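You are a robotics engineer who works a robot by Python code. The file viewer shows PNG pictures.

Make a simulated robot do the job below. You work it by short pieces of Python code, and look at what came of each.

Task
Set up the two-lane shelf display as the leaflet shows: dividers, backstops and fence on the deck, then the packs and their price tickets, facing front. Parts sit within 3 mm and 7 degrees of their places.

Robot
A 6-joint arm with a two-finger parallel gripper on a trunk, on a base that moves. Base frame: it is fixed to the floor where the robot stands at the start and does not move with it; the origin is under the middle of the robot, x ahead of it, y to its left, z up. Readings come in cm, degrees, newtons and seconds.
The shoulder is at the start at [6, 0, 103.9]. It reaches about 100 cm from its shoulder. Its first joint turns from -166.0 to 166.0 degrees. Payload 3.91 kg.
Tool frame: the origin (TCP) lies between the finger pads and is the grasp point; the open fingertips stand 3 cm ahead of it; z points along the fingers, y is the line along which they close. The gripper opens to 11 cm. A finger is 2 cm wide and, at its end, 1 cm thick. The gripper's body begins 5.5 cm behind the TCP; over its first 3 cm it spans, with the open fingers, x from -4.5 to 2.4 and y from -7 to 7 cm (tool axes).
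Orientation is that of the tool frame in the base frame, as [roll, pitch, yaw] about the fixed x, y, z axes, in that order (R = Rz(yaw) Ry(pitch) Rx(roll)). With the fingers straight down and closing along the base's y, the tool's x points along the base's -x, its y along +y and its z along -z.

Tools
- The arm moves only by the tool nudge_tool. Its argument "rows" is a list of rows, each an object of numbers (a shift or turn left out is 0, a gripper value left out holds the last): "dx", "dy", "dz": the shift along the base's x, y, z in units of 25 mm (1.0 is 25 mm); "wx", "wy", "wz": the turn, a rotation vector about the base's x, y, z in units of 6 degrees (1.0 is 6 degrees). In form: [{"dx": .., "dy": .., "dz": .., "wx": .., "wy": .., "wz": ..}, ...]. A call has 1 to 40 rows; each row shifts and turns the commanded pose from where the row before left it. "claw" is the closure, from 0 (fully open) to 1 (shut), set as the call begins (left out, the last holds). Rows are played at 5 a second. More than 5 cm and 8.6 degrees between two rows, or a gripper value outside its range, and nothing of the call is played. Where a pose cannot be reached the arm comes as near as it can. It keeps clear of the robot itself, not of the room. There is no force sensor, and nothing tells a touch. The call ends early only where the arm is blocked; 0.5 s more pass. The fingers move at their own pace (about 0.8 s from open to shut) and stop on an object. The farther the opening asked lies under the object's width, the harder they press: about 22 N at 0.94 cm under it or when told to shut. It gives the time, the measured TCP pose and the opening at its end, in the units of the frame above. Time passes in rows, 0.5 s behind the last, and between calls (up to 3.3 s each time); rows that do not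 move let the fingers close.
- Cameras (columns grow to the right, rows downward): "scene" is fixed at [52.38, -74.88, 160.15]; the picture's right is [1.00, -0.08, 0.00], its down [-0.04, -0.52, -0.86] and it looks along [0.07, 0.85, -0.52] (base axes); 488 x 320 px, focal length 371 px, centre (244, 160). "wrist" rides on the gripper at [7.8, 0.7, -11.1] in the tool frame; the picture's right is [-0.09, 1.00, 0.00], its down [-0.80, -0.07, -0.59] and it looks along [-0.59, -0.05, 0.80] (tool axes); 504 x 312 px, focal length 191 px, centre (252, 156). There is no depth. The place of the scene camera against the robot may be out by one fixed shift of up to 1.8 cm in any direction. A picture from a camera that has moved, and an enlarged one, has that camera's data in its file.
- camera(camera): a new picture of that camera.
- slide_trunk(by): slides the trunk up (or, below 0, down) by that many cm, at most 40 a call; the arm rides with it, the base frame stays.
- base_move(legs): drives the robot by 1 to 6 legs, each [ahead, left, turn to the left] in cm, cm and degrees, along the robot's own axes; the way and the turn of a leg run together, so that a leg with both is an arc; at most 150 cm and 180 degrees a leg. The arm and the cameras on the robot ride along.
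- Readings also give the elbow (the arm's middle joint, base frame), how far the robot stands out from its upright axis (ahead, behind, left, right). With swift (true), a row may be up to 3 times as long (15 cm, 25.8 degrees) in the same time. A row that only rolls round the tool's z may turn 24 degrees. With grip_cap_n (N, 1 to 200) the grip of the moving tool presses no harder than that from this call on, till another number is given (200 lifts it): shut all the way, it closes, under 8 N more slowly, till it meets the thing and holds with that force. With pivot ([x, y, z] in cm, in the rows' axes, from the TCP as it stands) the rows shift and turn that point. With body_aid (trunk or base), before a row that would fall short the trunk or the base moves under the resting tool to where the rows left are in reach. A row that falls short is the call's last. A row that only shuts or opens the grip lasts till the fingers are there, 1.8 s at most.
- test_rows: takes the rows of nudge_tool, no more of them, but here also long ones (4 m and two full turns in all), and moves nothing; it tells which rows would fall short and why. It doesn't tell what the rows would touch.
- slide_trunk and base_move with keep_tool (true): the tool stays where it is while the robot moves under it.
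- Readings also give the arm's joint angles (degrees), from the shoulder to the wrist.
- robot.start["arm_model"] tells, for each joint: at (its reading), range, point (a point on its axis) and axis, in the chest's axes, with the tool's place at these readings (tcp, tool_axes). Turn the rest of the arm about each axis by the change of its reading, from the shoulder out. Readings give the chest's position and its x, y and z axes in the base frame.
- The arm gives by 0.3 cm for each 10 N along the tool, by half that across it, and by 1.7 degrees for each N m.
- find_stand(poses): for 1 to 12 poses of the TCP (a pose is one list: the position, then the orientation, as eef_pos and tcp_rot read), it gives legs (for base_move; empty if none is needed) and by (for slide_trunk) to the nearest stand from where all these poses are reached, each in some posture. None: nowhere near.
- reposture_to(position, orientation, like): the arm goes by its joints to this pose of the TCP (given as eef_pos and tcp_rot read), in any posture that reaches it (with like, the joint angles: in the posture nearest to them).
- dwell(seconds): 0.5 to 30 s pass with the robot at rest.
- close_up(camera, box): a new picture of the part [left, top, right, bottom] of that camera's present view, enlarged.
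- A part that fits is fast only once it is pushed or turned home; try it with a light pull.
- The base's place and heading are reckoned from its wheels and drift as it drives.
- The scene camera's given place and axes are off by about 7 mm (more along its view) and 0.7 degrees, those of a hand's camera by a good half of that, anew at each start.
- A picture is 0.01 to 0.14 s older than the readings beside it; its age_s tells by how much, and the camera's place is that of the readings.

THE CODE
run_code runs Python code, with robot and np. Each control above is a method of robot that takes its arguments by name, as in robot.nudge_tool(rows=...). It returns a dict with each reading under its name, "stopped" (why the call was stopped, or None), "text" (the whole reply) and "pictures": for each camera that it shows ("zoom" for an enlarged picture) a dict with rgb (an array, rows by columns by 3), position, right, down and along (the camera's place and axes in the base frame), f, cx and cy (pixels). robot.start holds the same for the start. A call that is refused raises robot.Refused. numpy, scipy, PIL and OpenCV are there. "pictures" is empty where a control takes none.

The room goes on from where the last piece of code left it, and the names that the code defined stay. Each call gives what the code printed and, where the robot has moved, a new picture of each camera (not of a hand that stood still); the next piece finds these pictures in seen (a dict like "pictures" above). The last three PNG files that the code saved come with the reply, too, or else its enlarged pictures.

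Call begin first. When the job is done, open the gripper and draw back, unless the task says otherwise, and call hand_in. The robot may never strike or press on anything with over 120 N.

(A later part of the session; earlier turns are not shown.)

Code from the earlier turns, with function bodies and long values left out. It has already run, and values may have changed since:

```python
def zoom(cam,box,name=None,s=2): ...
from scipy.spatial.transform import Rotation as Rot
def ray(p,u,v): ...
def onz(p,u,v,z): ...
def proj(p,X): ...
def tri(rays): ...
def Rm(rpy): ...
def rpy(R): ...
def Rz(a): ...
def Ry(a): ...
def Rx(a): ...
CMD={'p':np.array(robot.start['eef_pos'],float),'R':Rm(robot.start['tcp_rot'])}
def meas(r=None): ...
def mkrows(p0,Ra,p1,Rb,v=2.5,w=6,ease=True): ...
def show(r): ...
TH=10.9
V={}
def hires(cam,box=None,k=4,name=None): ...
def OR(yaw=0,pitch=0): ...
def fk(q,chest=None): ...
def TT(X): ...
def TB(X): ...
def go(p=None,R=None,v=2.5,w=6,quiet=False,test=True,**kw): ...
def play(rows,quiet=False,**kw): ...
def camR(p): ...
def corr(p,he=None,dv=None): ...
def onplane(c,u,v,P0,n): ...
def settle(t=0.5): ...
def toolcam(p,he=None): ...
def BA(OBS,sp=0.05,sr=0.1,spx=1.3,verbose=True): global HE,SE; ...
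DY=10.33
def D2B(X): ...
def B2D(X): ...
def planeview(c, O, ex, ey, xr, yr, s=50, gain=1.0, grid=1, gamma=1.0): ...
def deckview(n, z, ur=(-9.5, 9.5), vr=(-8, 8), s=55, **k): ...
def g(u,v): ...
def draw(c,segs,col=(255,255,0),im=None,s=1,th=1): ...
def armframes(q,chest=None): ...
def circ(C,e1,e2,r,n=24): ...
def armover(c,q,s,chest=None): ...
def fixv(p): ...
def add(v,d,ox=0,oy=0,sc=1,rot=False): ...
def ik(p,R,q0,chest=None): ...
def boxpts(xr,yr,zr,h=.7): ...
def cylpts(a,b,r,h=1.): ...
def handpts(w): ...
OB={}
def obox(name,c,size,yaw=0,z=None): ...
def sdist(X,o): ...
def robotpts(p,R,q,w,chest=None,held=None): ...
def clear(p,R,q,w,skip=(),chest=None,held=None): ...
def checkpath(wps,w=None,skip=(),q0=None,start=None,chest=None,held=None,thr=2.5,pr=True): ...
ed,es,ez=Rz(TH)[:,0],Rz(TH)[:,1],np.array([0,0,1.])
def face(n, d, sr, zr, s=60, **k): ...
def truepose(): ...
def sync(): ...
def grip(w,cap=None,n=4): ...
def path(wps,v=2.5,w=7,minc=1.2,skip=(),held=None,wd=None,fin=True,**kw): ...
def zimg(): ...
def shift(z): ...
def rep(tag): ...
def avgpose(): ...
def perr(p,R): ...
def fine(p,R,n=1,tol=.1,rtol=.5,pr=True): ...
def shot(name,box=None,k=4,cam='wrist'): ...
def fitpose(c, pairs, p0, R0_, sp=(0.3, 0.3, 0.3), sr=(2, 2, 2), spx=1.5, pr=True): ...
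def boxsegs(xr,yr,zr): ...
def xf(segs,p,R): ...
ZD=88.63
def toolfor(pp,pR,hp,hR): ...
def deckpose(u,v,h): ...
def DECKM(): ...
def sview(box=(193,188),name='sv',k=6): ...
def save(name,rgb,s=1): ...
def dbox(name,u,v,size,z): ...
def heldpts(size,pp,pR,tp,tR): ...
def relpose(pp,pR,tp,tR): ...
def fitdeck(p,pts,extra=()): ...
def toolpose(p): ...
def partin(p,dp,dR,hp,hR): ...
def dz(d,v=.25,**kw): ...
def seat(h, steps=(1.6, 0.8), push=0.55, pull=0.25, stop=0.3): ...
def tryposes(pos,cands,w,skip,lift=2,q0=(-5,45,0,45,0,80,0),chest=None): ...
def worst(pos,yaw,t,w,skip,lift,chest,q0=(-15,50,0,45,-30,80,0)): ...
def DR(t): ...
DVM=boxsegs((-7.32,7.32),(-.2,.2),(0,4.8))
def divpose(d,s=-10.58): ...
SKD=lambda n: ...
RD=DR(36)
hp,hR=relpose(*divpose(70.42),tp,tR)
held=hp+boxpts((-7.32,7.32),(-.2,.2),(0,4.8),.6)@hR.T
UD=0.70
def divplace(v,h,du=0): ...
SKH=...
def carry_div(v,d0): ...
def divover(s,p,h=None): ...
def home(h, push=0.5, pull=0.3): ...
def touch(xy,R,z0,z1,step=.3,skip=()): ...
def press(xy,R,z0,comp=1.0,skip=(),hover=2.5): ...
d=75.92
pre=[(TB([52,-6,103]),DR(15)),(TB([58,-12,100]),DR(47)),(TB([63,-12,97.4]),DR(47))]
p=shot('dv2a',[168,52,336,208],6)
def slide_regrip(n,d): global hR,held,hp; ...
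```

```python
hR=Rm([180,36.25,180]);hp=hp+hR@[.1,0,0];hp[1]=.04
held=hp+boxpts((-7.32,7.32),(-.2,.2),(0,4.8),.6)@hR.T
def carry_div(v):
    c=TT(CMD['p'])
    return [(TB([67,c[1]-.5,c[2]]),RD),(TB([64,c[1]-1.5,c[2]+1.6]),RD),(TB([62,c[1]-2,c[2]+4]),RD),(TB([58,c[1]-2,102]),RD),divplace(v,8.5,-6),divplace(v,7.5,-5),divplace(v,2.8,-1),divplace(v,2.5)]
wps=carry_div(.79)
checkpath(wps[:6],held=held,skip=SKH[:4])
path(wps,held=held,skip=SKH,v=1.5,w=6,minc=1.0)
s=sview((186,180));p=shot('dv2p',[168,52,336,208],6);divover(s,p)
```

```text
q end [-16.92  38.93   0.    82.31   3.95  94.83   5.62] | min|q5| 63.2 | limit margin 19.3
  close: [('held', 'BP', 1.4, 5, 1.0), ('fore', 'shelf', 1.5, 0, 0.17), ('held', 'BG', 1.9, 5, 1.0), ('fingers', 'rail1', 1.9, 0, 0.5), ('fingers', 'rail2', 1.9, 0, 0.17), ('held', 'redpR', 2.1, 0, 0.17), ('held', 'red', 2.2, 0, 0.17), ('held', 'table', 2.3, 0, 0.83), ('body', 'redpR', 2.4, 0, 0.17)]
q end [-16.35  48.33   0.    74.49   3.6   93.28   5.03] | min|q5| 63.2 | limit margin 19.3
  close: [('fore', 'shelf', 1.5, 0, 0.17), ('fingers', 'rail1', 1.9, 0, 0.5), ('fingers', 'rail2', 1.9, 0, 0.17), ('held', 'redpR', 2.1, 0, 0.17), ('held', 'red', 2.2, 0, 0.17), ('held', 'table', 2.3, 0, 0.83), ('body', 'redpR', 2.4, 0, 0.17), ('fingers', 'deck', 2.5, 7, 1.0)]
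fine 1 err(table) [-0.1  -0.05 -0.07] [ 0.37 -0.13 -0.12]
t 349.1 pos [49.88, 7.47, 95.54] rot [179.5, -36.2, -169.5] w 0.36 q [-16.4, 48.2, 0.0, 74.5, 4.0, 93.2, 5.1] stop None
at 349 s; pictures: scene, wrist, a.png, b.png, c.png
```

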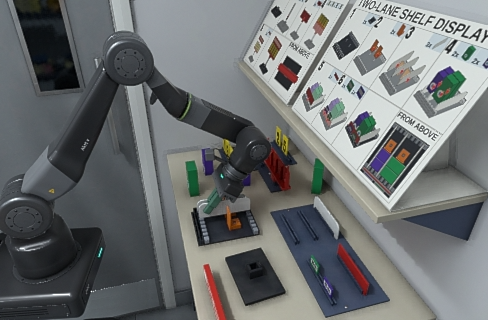

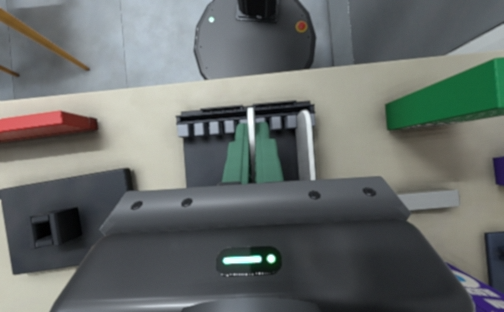

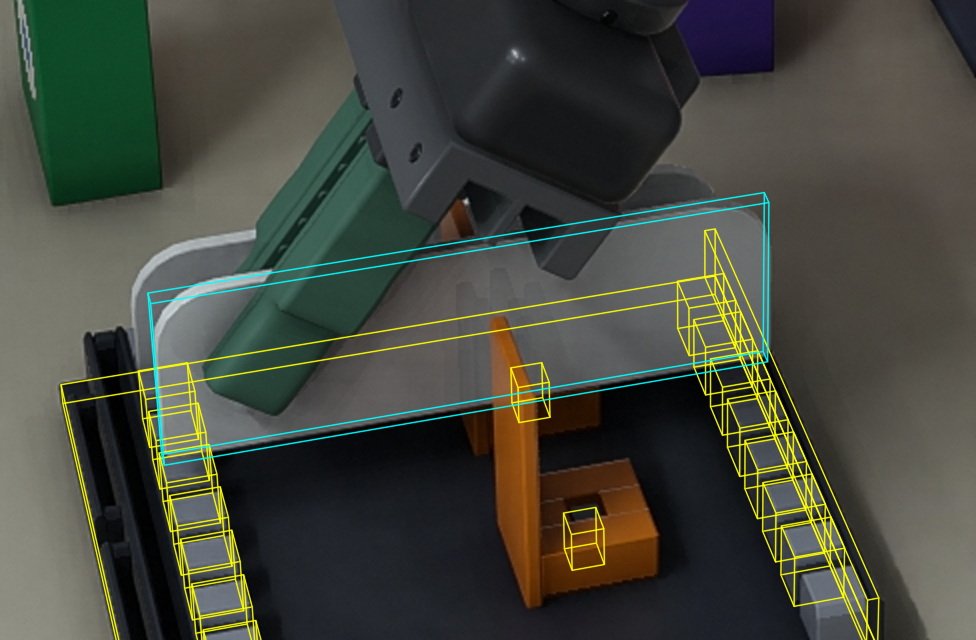

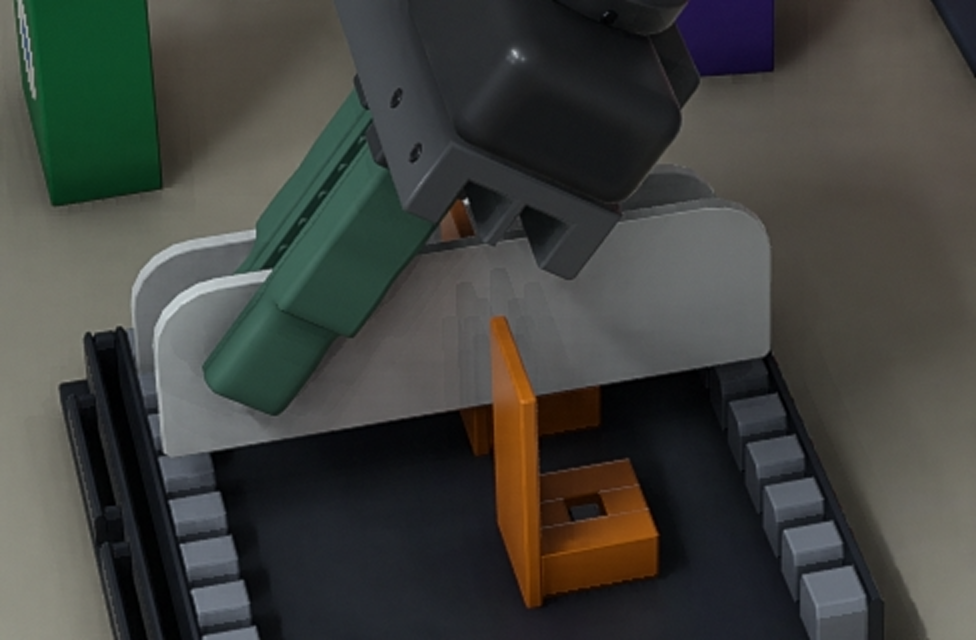

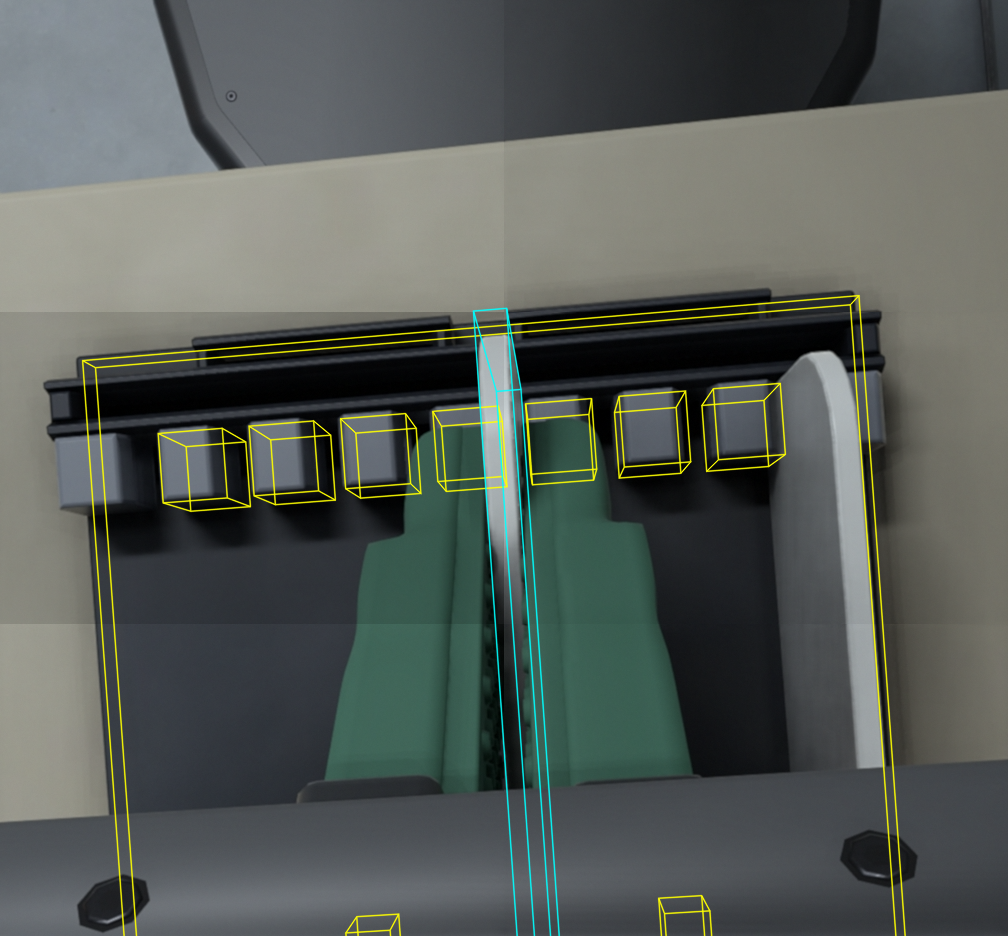

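```python
go(CMD['p']+Rz(DY)@[.03,.04,0],quiet=True,test=False)
dz(-.8);dz(-.4);e=dz(-.4)
s=sview((186,180));save('a.png',s['rgb'],2)
```

```text
dz -0.8 z cmd 94.83 err(deck) [-0.07  0.07  0.14] [ 0.41 -0.04 -0.15] w 0.36
dz -0.4 z cmd 94.43 err(deck) [-0.1   0.03  0.12] [ 0.37 -0.02 -0.11] w 0.36
dz -0.4 z cmd 94.03 err(deck) [-0.06 -0.01  0.04] [ 0.21 -0.1   0.01] w 0.36
at 354 s; pictures: scene, wrist, a.png
```

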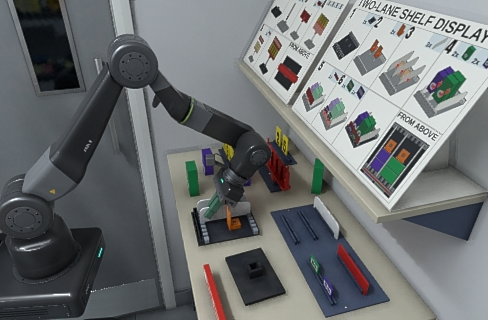

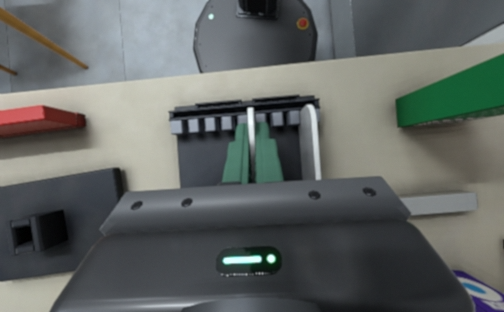

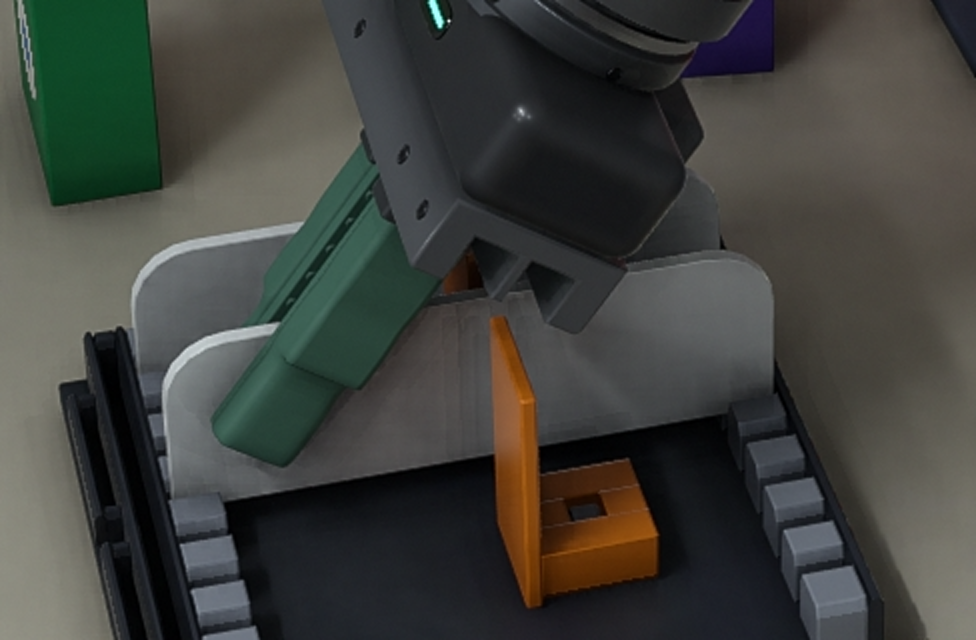

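```python
def down_to_floor(maxd,comp=.45,step=.3):
    z0=CMD['p'][2]
    while z0-CMD['p'][2]<maxd:
        e=dz(-step)
        if e>comp: break
    print('floor at TCP z',round(CMD['p'][2]+e,2));dz(e-.08)
down_to_floor(1.7)
grip(1.3)
dbox('DM',UD,.79,(14.65,.4),(0,5.0))
path([(CMD['p']+Rz(DY)@[-.3,0,4.3],CMD['R'])],skip=(('fingers','DM'),('body','DM'),('fingers','deck')),minc=.5,v=1,fin=False)
s=sview((186,180));save('a.png',s['rgb'],2)
grip(2.2)
d=81.42
pre=[(TB([48,-5,101]),OR(30,-36)),(TB([52,-9,101]),DR(40)),(TB([58,-12,100]),DR(47)),(TB([63,-12.3,97.2]),DR(47)),(TB([d,-12.3,97.2]),DR(47))]
checkpath(pre+[(TB([d,-13.4,94.7]),DR(36)),(TB([d,-10.3,94.7]),DR(36)),(TB([d,-11,93.1]),DR(36))],skip=SKD('D3')+(('body','D3'),),thr=2)
```

```text
dz -0.3 z cmd 93.73 err(deck) [-0.06 -0.04  0.06] [ 0.23  0.02 -0.04] w 0.36
dz -0.3 z cmd 93.43 err(deck) [-0.13  0.02  0.06] [ 0.28  0.01 -0.06] w 0.36
dz -0.3 z cmd 93.13 err(deck) [-0.1  -0.08  0.09] [ 0.22  0.01 -0.06] w 0.36
dz -0.3 z cmd 92.83 err(deck) [-0.09 -0.09  0.38] [ 0.23 -0.05 -0.06] w 0.36
dz -0.3 z cmd 92.53 err(deck) [-0.08 -0.09  0.67] [ 0.23 -0.06 -0.06] w 0.36
floor at TCP z 93.2
dz 0.59 z cmd 93.12 err(deck) [-0.06 -0.09  0.1 ] [ 0.22  0.01 -0.07] w 0.36
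width 1.32
q end [-16.49  46.69   0.    74.11   3.7   95.28   5.28] | min|q5| 92.1 | limit margin 19.7
  close: [('fingers', 'BG', 2.0, 0, 0.33), ('fingers', 'BP', 2.0, 0, 0.33), ('fingers', 'DL', 2.2, 0, 0.33)]
t 365.1 pos [49.51, 7.74, 97.46] rot [179.8, -36.3, -169.5] w 1.32 q [-16.6, 46.5, 0.0, 74.3, 3.9, 95.2, 5.4] stop None
width 2.23
q end [-16.5   76.06   0.    27.29 -36.1   82.47 -77.64] | min|q5| 64.3 | limit margin 19.7
  close: [('fingers', 'DM', 1.4, 0, 0.14), ('fore', 'shelf', 1.4, 5, 0.33), ('body', 'redpR', 1.6, 6, 1.0), ('fore', 'redpR', 2.0, 5, 1.0)]
at 366 s; pictures: scene, wrist, a.png
```

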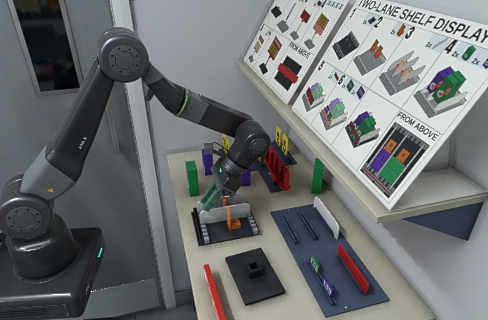

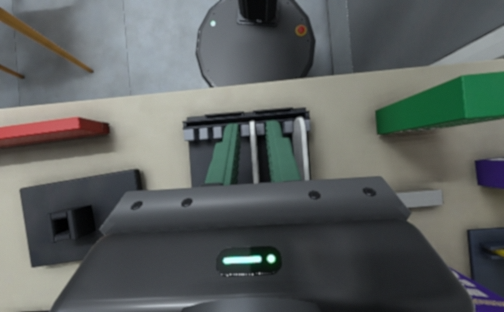

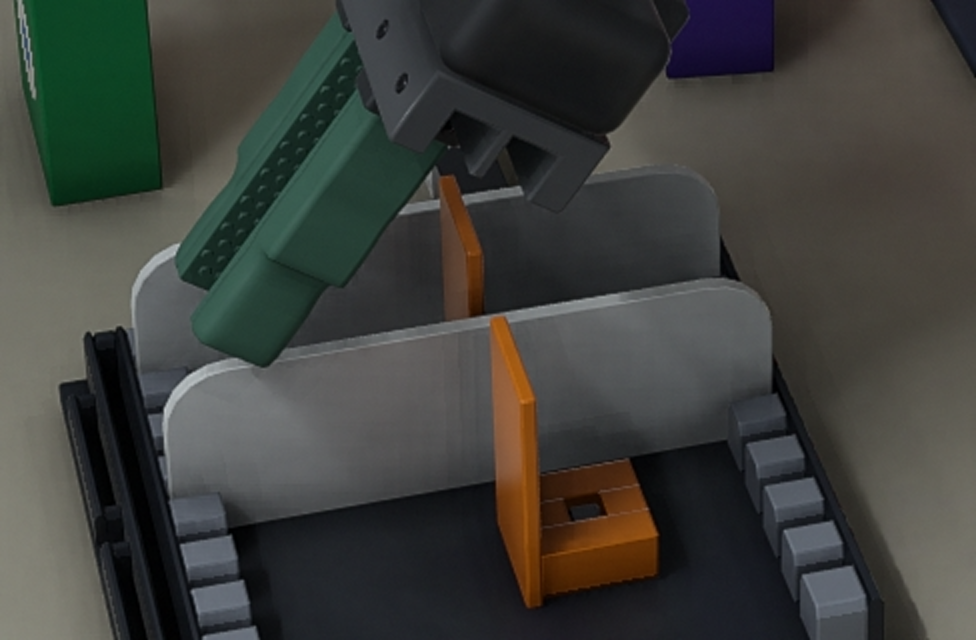

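```python
path([(CMD['p']+Rz(DY)@[-2,0,2.5],CMD['R'])]+pre,skip=SKD('D3'),v=2)
p=shot('dv3a',[168,52,336,208],6)
save('a.png',draw(corr(p),xf(DVM,*divpose(81.42))))
```

```text
q end [-17.13  75.51   0.    27.47 -46.75  85.65 -76.3 ] | min|q5| 64.3 | limit margin 18.6
  close: [('fore', 'shelf', 1.4, 5, 0.92), ('fingers', 'DM', 1.9, 0, 0.33), ('fore', 'red', 2.1, 5, 0.85), ('body', 'redpR', 2.5, 5, 0.31), ('fore', 'redpR', 2.5, 5, 0.77)]
fine 1 err(table) [ 0.08 -0.04  0.09] [-0.18  0.13 -0.37]
t 378.6 pos [82.33, 3.2, 97.34] rot [179.8, -47.2, -79.4] w 2.23 q [-17.1, 75.4, 0.0, 27.5, -46.9, 86.1, -76.0] stop None
at 379 s; pictures: scene, wrist, a.png
```

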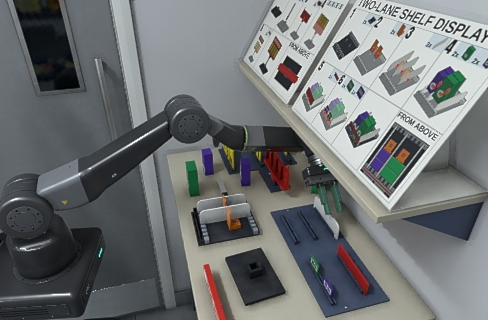

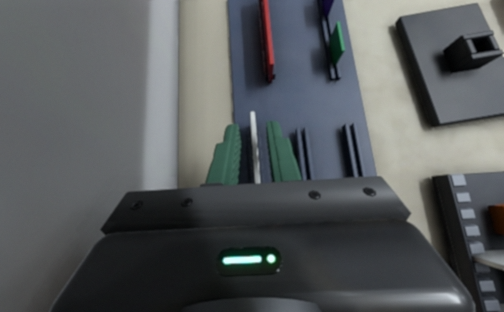

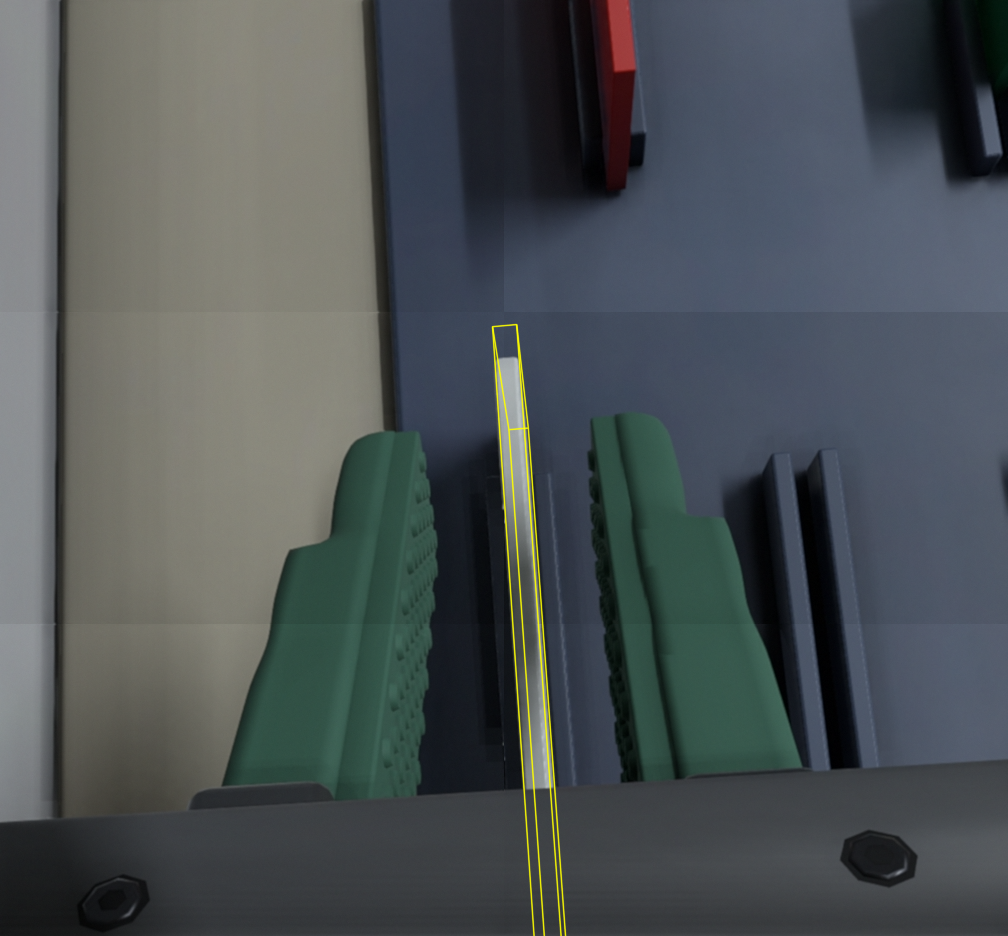

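```python
slide_regrip('D3',81.42)
```

```text
q end [-14.66  74.78   0.    27.63 -36.24  82.17 -79.66] | min|q5| 82.2 | limit margin 25.6
  close: [('fore', 'shelf', 1.4, 0, 0.33), ('fore', 'redpR', 2.0, 0, 1.0)]
fine 1 err(table) [-0.07 -0.08  0.02] [0.17 0.21 0.01]
t 381.7 pos [82.34, 2.11, 94.75] rot [179.8, -35.9, -79.0] w 2.23 q [-14.6, 74.6, 0.0, 27.5, -36.1, 82.4, -79.9] stop None
width 0.3
dz 0.08 z cmd 94.78 err(deck) [-0.03 -0.09 -0.04] [0.12 0.14 0.09] w 0.3
(array([ 0.07, -0.17, -0.05]), array([ 0.08,  0.22, -0.02]))
dz -0.08 z cmd 94.7 err(deck) [ 0.04 -0.19  0.03] [ 0.11  0.2  -0.02] w 0.3
width 1.59
q end [-16.41  75.75   0.    28.14 -36.16  81.98 -77.38] | min|q5| 82.0 | limit margin 25.8
  close: [('body', 'redpR', 2.0, 0, 0.5), ('fore', 'red', 2.0, 0, 1.0), ('fore', 'redpR', 2.1, 0, 1.0), ('fore', 'shelf', 2.3, 0, 0.5), ('body', 'red', 2.4, 0, 0.5)]
fine 1 err(table) [-0.03 -0.14  0.05] [ 0.14  0.3  -0.07]
t 391.9 pos [82.08, 4.32, 93.15] rot [179.7, -35.9, -79.0] w 1.59 q [-16.4, 75.6, 0.0, 28.1, -36.1, 82.3, -77.6] stop None
width 0.33
[-5.55  0.04  1.5 ] [ 179.72   35.87 -179.95]
dz 1.65 z cmd 94.75 err(deck) [-0.04 -0.14  0.04] [-0.02  0.34  0.03] w 0.33
at 396 s; pictures: scene, wrist, a.png, b.png
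```

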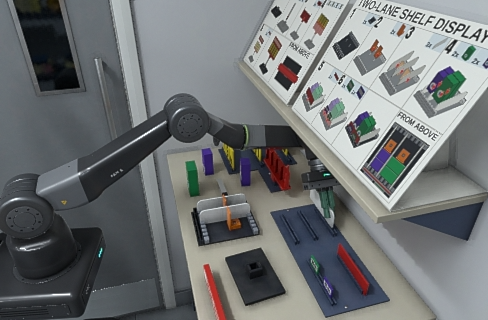

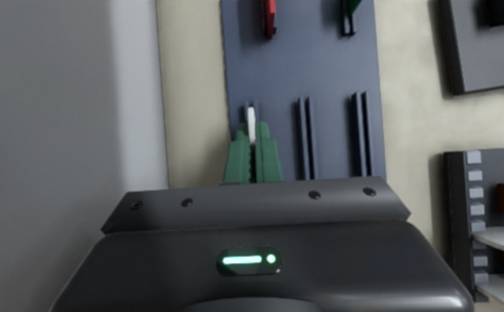

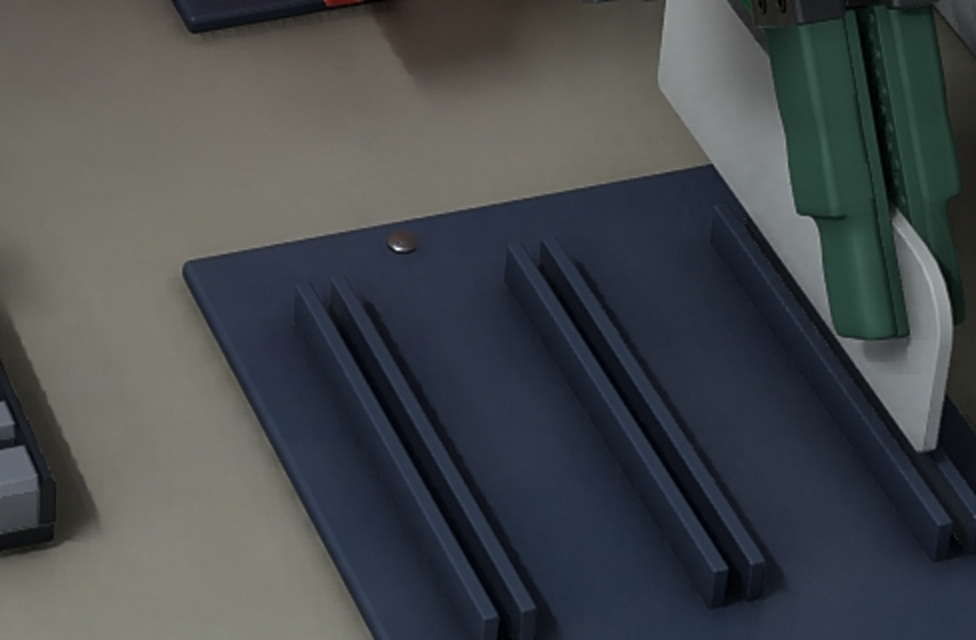

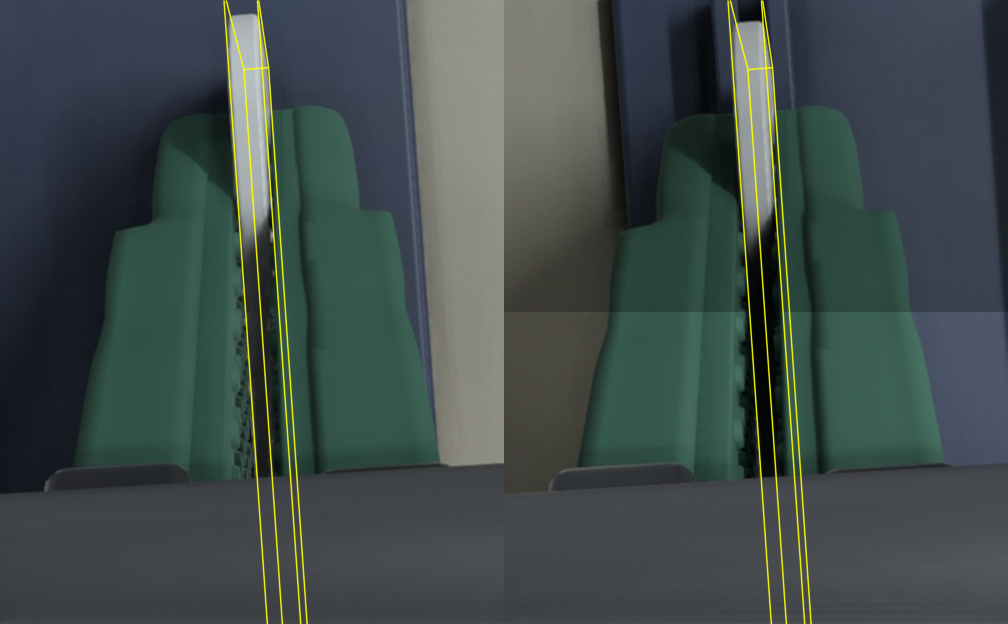

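```python
hR=Rm([180,35.9,180]);hp=hp+hR@[.13,0,.05];hp[1]=.04
held=hp+boxpts((-7.32,7.32),(-.2,.2),(0,4.8),.6)@hR.T
wps=carry_div(-5.55)
checkpath(wps[:6],held=held,skip=SKH[:4])
path(wps,held=held,skip=SKH,v=1.5,w=6,minc=1.0)
s=sview((192,196));p=shot('dv3p',[168,52,336,208],6);divover(s,p)
```

```text
q end [-9.95 39.48  0.   82.4  -0.18 94.04 -0.36] | min|q5| 63.1 | limit margin 20.4
  close: [('held', 'DM', 0.7, 2, 1.0), ('fore', 'shelf', 1.4, 0, 0.2), ('held', 'BG', 1.9, 5, 1.0), ('fingers', 'rail1', 1.9, 0, 0.8), ('fingers', 'rail2', 1.9, 0, 0.3), ('fingers', 'rail3', 1.9, 0, 0.1), ('held', 'redpR', 2.3, 0, 0.5), ('body', 'redpR', 2.3, 0, 0.1), ('held', 'red', 2.3, 0, 0.4), ('held', 'table', 2.4, 0, 0.8)]
q end [-9.99 48.82  0.   74.51 -0.16 92.58 -0.32] | min|q5| 63.1 | limit margin 20.4
  close: [('held', 'DM', 0.7, 2, 1.0), ('fore', 'shelf', 1.4, 0, 0.2), ('fingers', 'rail1', 1.9, 0, 0.8), ('fingers', 'rail2', 1.9, 0, 0.3), ('fingers', 'rail3', 1.9, 0, 0.1), ('held', 'redpR', 2.3, 0, 0.5), ('body', 'redpR', 2.3, 0, 0.1), ('held', 'red', 2.3, 0, 0.4), ('held', 'table', 2.4, 0, 0.8), ('fingers', 'deck', 2.4, 7, 1.0)]
Traceback (most recent call last):
  File "code68", line 5, in <module>
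    path(wps,held=held,skip=SKH,v=1.5,w=6,minc=1.0)
    ~~~~^^^^^^^^^^^^^^^^^^^^^^^^^^^^^^^^^^^^^^^^^^^
  File "code27", line 31, in path
    if m<minc: raise RuntimeError('too close %.2f'%m)
               ^^^^^^^^^^^^^^^^^^^^^^^^^^^^^^^^^^^^^^
RuntimeError: too close 0.70
at 396 s; pictures: none, as the robot has not moved
```

```python
c=TT(CMD['p'])
wps=[(TB([69,c[1]-.3,c[2]]),RD),(TB([66.5,c[1]-2,c[2]+.2]),RD),(TB([64,c[1]-3,c[2]+1.8]),RD),(TB([62.5,c[1]-4,c[2]+4]),RD),(TB([59,c[1]-4,102]),RD)]+wps[4:]
path(wps,held=held,skip=SKH,v=1.5,w=6,minc=1.0)
s=sview((192,196));p=shot('dv3p',[168,52,336,208],6);divover(s,p)
```

```text
q end [-9.99 48.82  0.   74.51 -0.16 92.58 -0.32] | min|q5| 62.4 | limit margin 20.4
  close: [('fore', 'shelf', 1.4, 0, 0.22), ('fingers', 'rail1', 1.9, 0, 0.78), ('fingers', 'rail2', 1.9, 0, 0.33), ('fingers', 'rail3', 1.9, 0, 0.11), ('held', 'DM', 1.9, 3, 0.5), ('held', 'redpR', 2.2, 0, 0.56), ('held', 'red', 2.3, 0, 0.44), ('body', 'redpR', 2.3, 0, 0.11), ('held', 'table', 2.4, 0, 0.78), ('fingers', 'deck', 2.4, 8, 1.0)]
fine 1 err(table) [-0.04 -0.05  0.04] [ 0.03  0.19 -0.17]
t 412.0 pos [51.04, 1.27, 95.51] rot [-180.0, -36.1, -169.9] w 0.33 q [-10.0, 48.7, 0.0, 74.4, 0.0, 92.9, -0.1] stop None
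at 412 s; pictures: scene, wrist, a.png, b.png, c.png
```

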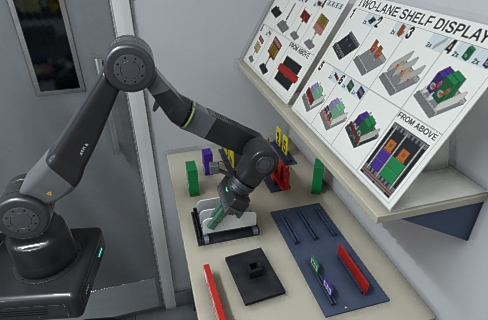

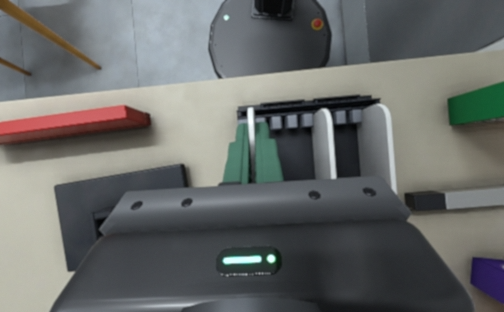

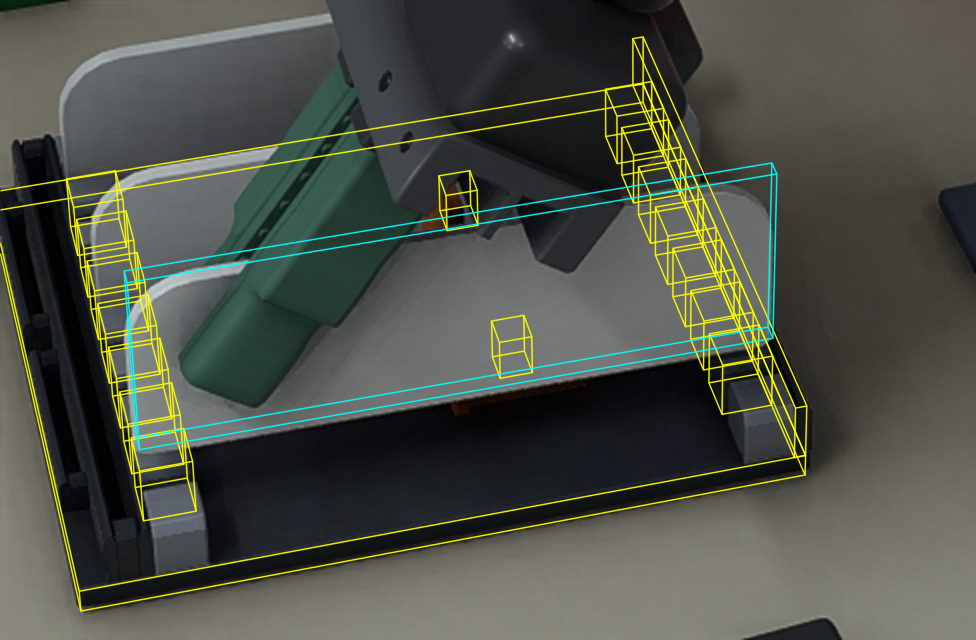

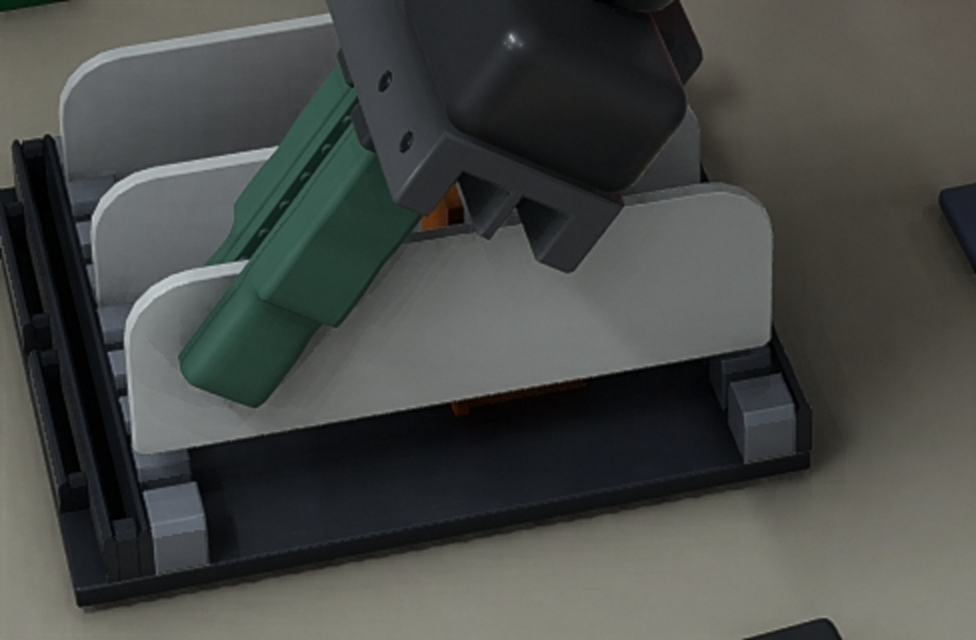

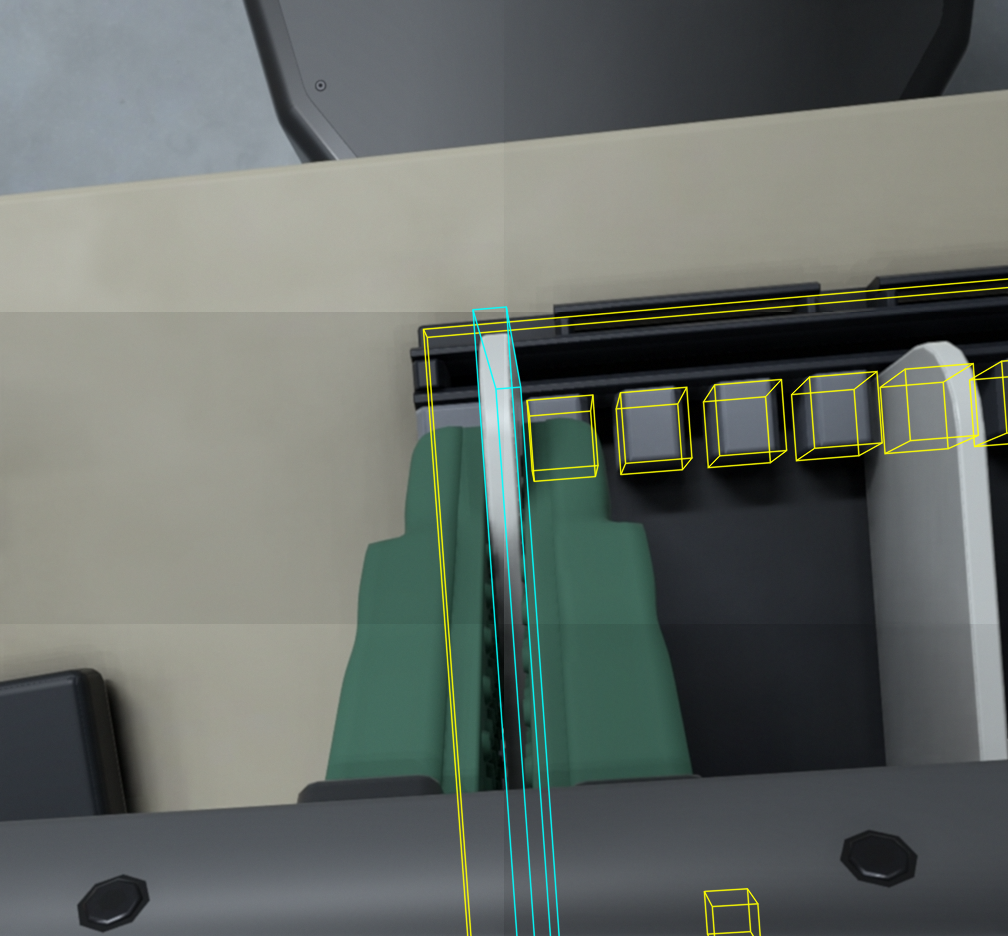

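```python
go(CMD['p']+Rz(DY)@[.06,.06,0],quiet=True,test=False)
dz(-.8);dz(-.4);e=dz(-.4)
s=sview((192,196));save('a.png',s['rgb'],2)
```

```text
dz -0.8 z cmd 94.75 err(deck) [-0.04  0.12  0.01] [ 0.06  0.24 -0.14] w 0.33
dz -0.4 z cmd 94.35 err(deck) [-0.02  0.03  0.36] [-0.12  0.43 -0.28] w 0.33
dz -0.4 z cmd 93.95 err(deck) [-0.05  0.01  0.1 ] [-0.25 -0.29 -0.08] w 0.33
at 417 s; pictures: scene, wrist, a.png
```

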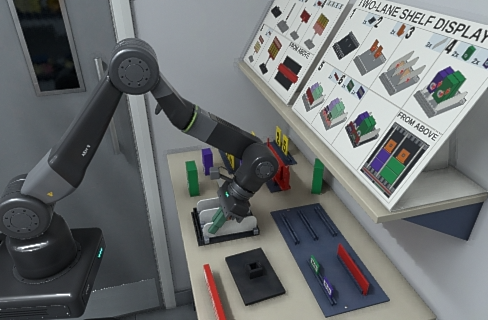

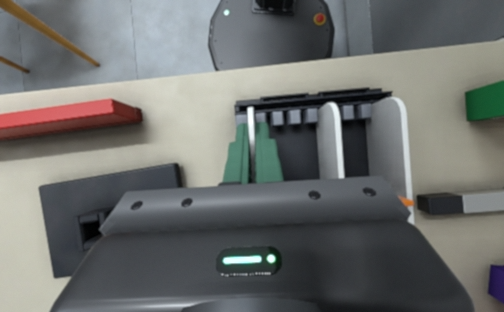

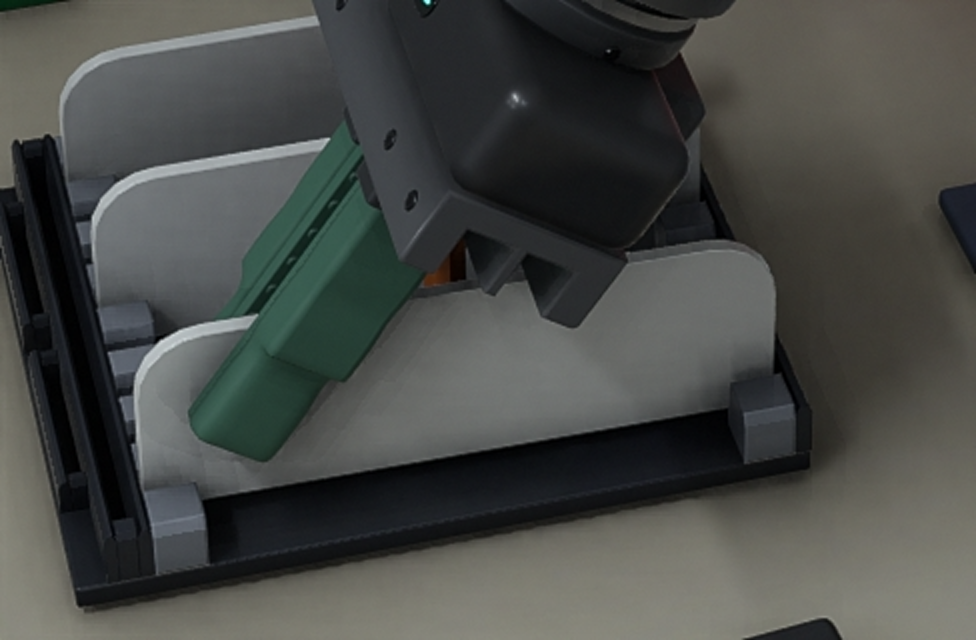

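```python
down_to_floor(1.7)
grip(1.3)
dbox('DR',UD,-5.55,(14.65,.4),(0,5.0))
path([(CMD['p']+Rz(DY)@[-.3,0,4.3],CMD['R'])],skip=(('fingers','DR'),('body','DR'),('fingers','deck')),minc=.5,v=1,fin=False)
s=sview((192,196));save('b.png',s['rgb'],2)
grip(2.2)
d=78.95
pre=[(CMD['p']+Rz(DY)@[-2,0,2.5],CMD['R']),(TB([49,-14,101]),OR(30,-36)),(TB([54,-22,101]),DR(40)),(TB([63,-31,97]),DR(47)),(TB([d,-31.8,96.6]),DR(47))]
SKF=(('fingers','F'),('body','F'),('fingers','railF'),('fingers','tray'),('fingers','table'))
checkpath(pre+[(TB([d,-31.5,93.3]),DR(37)),(TB([d,-31.5,94.9]),DR(37))],skip=SKF,thr=2.2)
path(pre,skip=SKF,v=2)
FM=boxsegs((-6.6,6.6),(-.2,.2),(0,4.0))
p=shot('fa',[168,52,336,208],6)
save('a.png',draw(corr(p),xf(FM,*divpose(78.95,-29.58))))
```

```text
dz -0.3 z cmd 93.65 err(deck) [-0.08 -0.04  0.02] [-0.46 -0.3   0.01] w 0.33
dz -0.3 z cmd 93.35 err(deck) [-0.04  0.01  0.15] [-0.37 -0.56 -0.05] w 0.33
dz -0.3 z cmd 93.05 err(deck) [-0.07  0.04  0.35] [-0.3  -0.7  -0.07] w 0.33
dz -0.3 z cmd 92.75 err(deck) [-0.06  0.04  0.64] [-0.37 -0.63 -0.03] w 0.33
floor at TCP z 93.4
dz 0.56 z cmd 93.32 err(deck) [-0.   -0.1   0.11] [-0.4  -0.53 -0.04] w 0.33
width 1.3
q end [-10.13  46.92   0.    73.97  -0.07  95.02  -0.2 ] | min|q5| 91.9 | limit margin 20.0
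  close: [('fingers', 'BG', 2.1, 0, 0.33)]
t 426.5 pos [50.8, 1.41, 97.71] rot [-179.5, -35.9, -170.0] w 1.3 q [-10.3, 46.6, 0.0, 74.4, -0.2, 94.8, 0.2] stop None
width 2.22
q end [ -0.92  74.59   0.    28.24 -38.05  73.8  -90.1 ] | min|q5| 55.7 | limit margin 18.8
  close: [('fore', 'shelf', 1.4, 6, 1.0), ('fingers', 'TP', 1.9, 4, 0.64), ('fingers', 'DR', 2.0, 0, 0.33)]
q end [ -2.03  74.02   0.    32.07 -49.12  72.71 -83.92] | min|q5| 55.7 | limit margin 18.8
  close: [('fore', 'shelf', 1.8, 4, 0.36), ('fingers', 'TP', 1.9, 4, 0.64), ('fingers', 'DR', 2.0, 0, 0.33)]
fine 0 err(table) [-0.05  0.09 -0.08] [ 0.28 -0.25 -0.24]
t 438.5 pos [83.46, -16.23, 96.47] rot [-179.6, -46.8, -79.7] w 2.22 q [-2.0, 73.3, 0.0, 33.2, -49.1, 72.3, -83.1] stop None
at 438 s; pictures: scene, wrist, b.png, a.png
```

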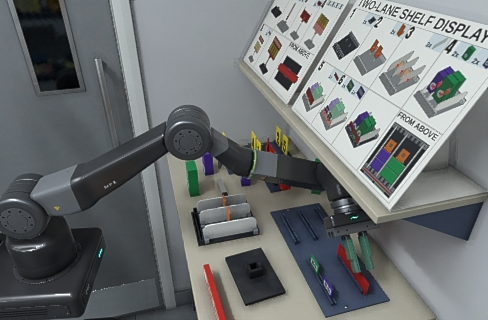

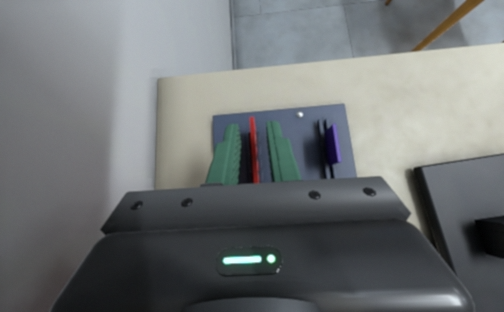

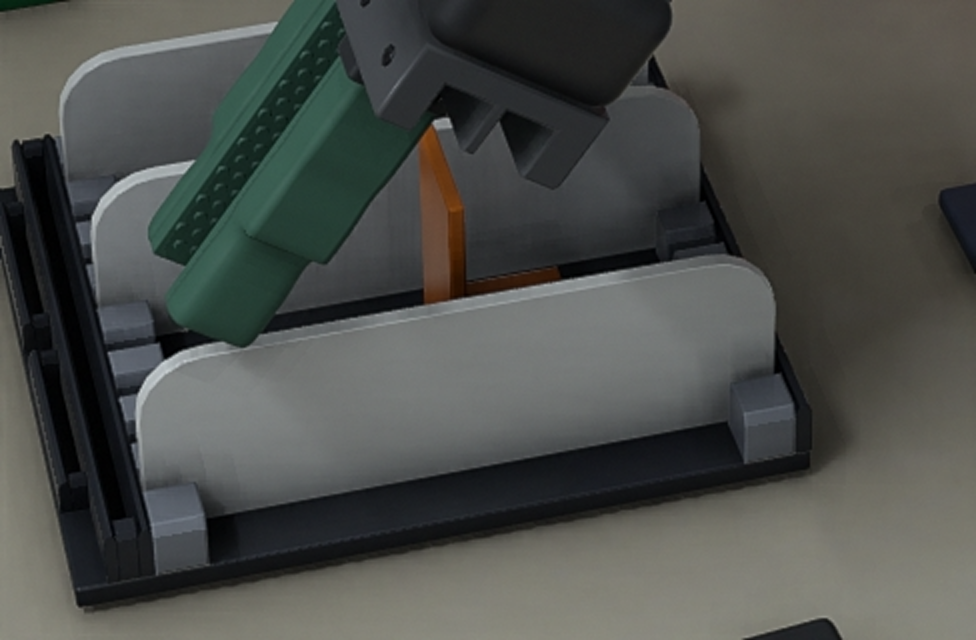

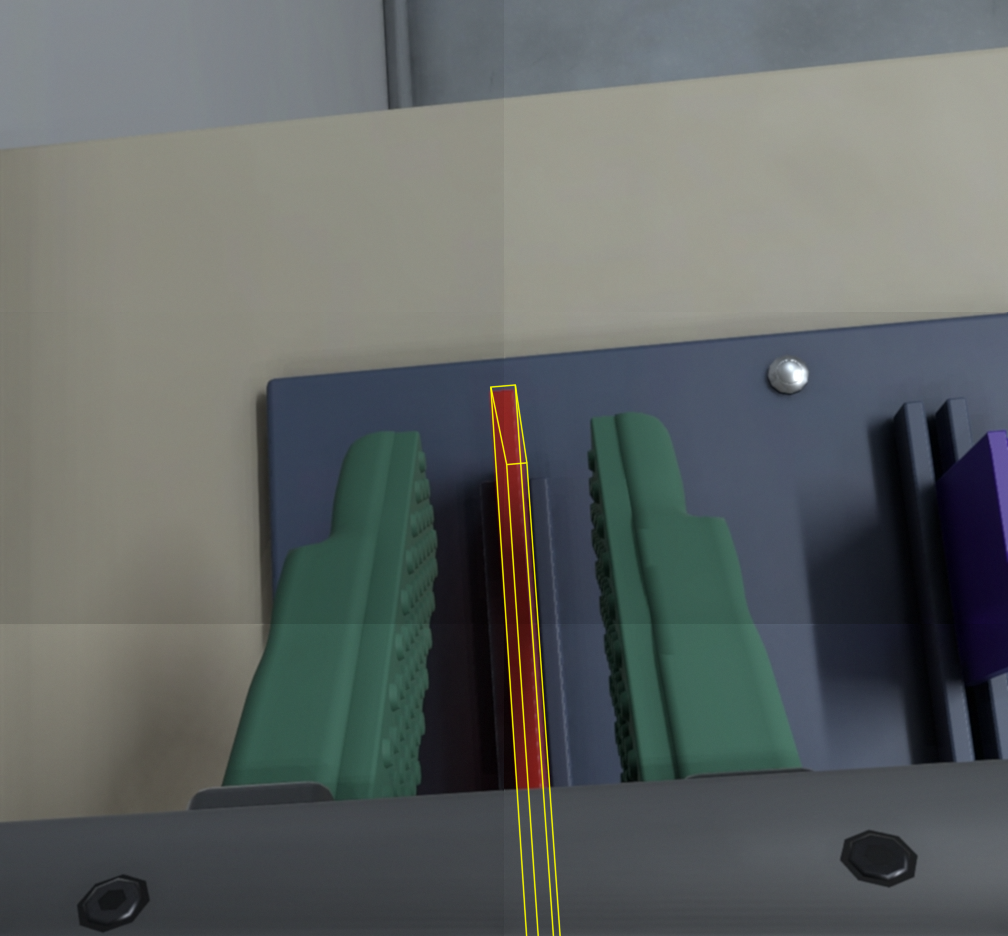

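```python
RF=DR(37);pg=TB([78.95,-31.5,93.3])
path([(pg,RF)],skip=SKF,v=1,w=3)
grip(0,n=6);settle()
tp,tR=avgpose();tp=(tp+pg)/2
hp,hR=relpose(*divpose(78.95,-29.58),tp,tR);hp[1]=.04;print(hp,rpy(hR));hR=Rm([180,rpy(hR)[1],180])
OB.pop('F');held=hp+boxpts((-6.6,6.6),(-.2,.2),(0,4),.6)@hR.T
dz(1.65,v=.4)
UF=-7.23
def fplace(h,du=0,dv=0): return toolfor(D2B([UF+du,dv,ZD+h]),Rz(DY+90),hp,hR)
c=TT(CMD['p'])
# the tickets stand in front: go left along the free strip first
wps=[(TB([77.5,-13.5,c[2]]),RF),(TB([67,-13.5,c[2]]),RF),(TB([64,-14.5,c[2]+1.6]),RF),(TB([62,-14.5,c[2]+4]),RF),(TB([57,-14.5,102]),RF),fplace(8,-1),fplace(2.6)]
SKH2=(('held','rail1'),('held','rail2'),('held','rail3'),('held','railF'),('held','tray'),('held','deck'),('held','DL'),('held','DM'),('held','DR'))
checkpath(wps[:6],held=held,skip=SKH2[:5])
checkpath(wps+[fplace(.2)],held=held,skip=SKH2)
```

```text
q end [ -0.84  74.98   0.    30.13 -38.49  71.97 -88.69] | min|q5| 71.9 | limit margin 28.1
  close: [('fore', 'shelf', 2.3, 0, 0.33)]
fine 0 err(table) [-0.    0.08  0.09] [-0.06 -0.33 -0.34]
t 440.5 pos [83.45, -15.98, 93.35] rot [-179.6, -37.1, -79.7] w 2.22 q [-1.0, 74.8, 0.0, 30.2, -38.7, 72.0, -88.0] stop None
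width 0.33
[-4.34  0.04  2.64] [-179.92   36.98  179.64]
dz 1.65 z cmd 94.95 err(deck) [-0.    0.07 -0.11] [-0.03 -0.31 -0.34] w 0.33
q end [-30.91  27.76   0.   108.39 -38.53  64.52 -45.94] | min|q5| 62.5 | limit margin 29.4
  close: [('fore', 'redpR', 0.6, 0, 0.85), ('held', 'DR', 0.7, 3, 1.0), ('fore', 'shelf', 1.4, 0, 0.38), ('fingers', 'rail1', 2.2, 1, 0.62), ('fingers', 'rail2', 2.2, 0, 0.92), ('fingers', 'railF', 2.2, 0, 0.31), ('held', 'table', 2.3, 0, 0.77), ('held', 'BG', 2.3, 5, 0.27)]
q end [-29.86  38.04   0.   110.57 -43.91  54.7  -36.99] | min|q5| 54.7 | limit margin 29.4
  close: [('fingers', 'deck', 0.4, 7, 1.0), ('fore', 'redpR', 0.6, 0, 0.85), ('fingers', 'DR', 0.9, 7, 0.5), ('held', 'table', 0.9, 7, 1.0), ('fingers', 'DM', 0.9, 7, 1.0), ('body', 'BP', 1.1, 7, 1.0), ('fore', 'shelf', 1.4, 0, 0.38), ('body', 'DL', 1.6, 7, 1.0), ('fingers', 'rail1', 2.2, 1, 0.62), ('fingers', 'rail2', 2.2, 0, 0.92), ('fingers', 'railF', 2.2, 0, 0.31), ('held', 'BG', 2.3, 5, 0.27)]
at 445 s; pictures: scene, wrist
```

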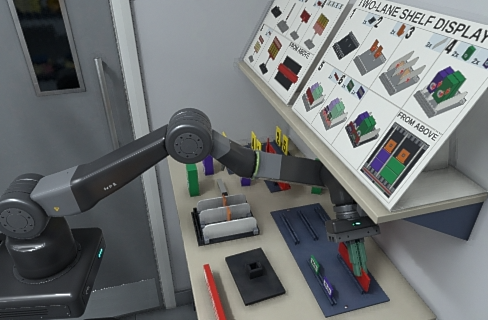

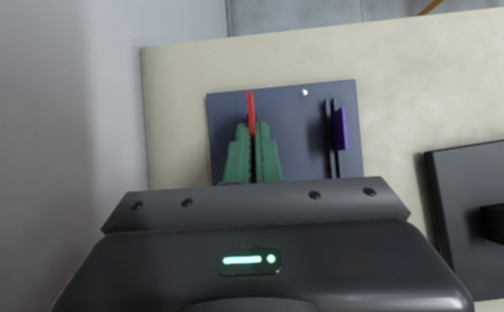

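```python
RF2=Rot.from_rotvec(es*-25,degrees=True).as_matrix()@RF
wps=[(TB([77,c[1],c[2]+1.3]),RF2),(TB([75,c[1],c[2]+3.2]),RF2),(TB([66,c[1]+2,c[2]+3.8]),RF2),(TB([57,-22,102]),RF),fplace(9,-1),fplace(6,0),fplace(2.6)]
checkpath(wps[:6],held=held,skip=SKH2[3:5])
path(wps,held=held,skip=SKH2,v=1.5,w=5,minc=1.0)
s=sview((176,190));p=shot('fp',[168,0,336,208],6)
tp,tR=toolpose(p)
WALLS=boxsegs((-7.7,-7.47),(-7.16,7.16),(0,1.54))+boxsegs((-6.99,-6.7),(-7.16,7.16),(0,1.54))+boxsegs((-7.47,-6.99),(-6.67,6.67),(1.54,1.54))
save('a.png',draw(corr(s),xf(FM,tp+tR@hp,tR@hR),col=(0,255,255),s=2,im=draw(corr(s),xf(WALLS,*deckpose(0,0,0)),s=2)))
gm=lambda im:np.clip(255*(im/255.)**.6,0,255).astype(np.uint8)
save('b.png',np.hstack([gm(p['rgb'])[200:1100,300:750],draw(toolcam(p),xf(FM,hp,hR),col=(0,255,255),im=draw(corr(p),xf(WALLS+DECKM(),*deckpose(0,0,0)),im=gm(p['rgb'])))[200:1100,300:750]]),1.3)
```

```text
q end [-30.3   30.95   0.   107.95 -39.69  62.12 -44.35] | min|q5| 33.0 | limit margin 33.6
  close: [('fore', 'shelf', -0.2, 1, 1.0), ('held', 'DL', 1.1, 5, 1.0), ('held', 'DM', 1.1, 5, 1.0), ('held', 'DR', 1.1, 5, 1.0), ('fore', 'leaflet', 2.0, 1, 1.0), ('held', 'TG', 2.2, 2, 0.57), ('held', 'TP', 2.2, 2, 0.57), ('fingers', 'railF', 2.3, 0, 0.17), ('held', 'table', 2.5, 0, 0.17)]
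q end [-30.06  34.99   0.   109.63 -41.98  57.7  -40.16] | min|q5| 33.0 | limit margin 33.6
  close: [('fore', 'shelf', -0.2, 1, 1.0), ('fingers', 'DR', 1.0, 6, 1.0), ('fore', 'leaflet', 2.0, 1, 1.0), ('held', 'TG', 2.2, 2, 0.57), ('held', 'TP', 2.2, 2, 0.57), ('fingers', 'DM', 2.3, 6, 1.0), ('fingers', 'railF', 2.3, 0, 0.17), ('held', 'table', 2.5, 0, 0.17)]
Traceback (most recent call last):
  File "code73", line 4, in <module>
    path(wps,held=held,skip=SKH2,v=1.5,w=5,minc=1.0)
    ~~~~^^^^^^^^^^^^^^^^^^^^^^^^^^^^^^^^^^^^^^^^^^^^
  File "code27", line 31, in path
    if m<minc: raise RuntimeError('too close %.2f'%m)
               ^^^^^^^^^^^^^^^^^^^^^^^^^^^^^^^^^^^^^^
RuntimeError: too close -0.17
at 445 s; pictures: none, as the robot has not moved
```

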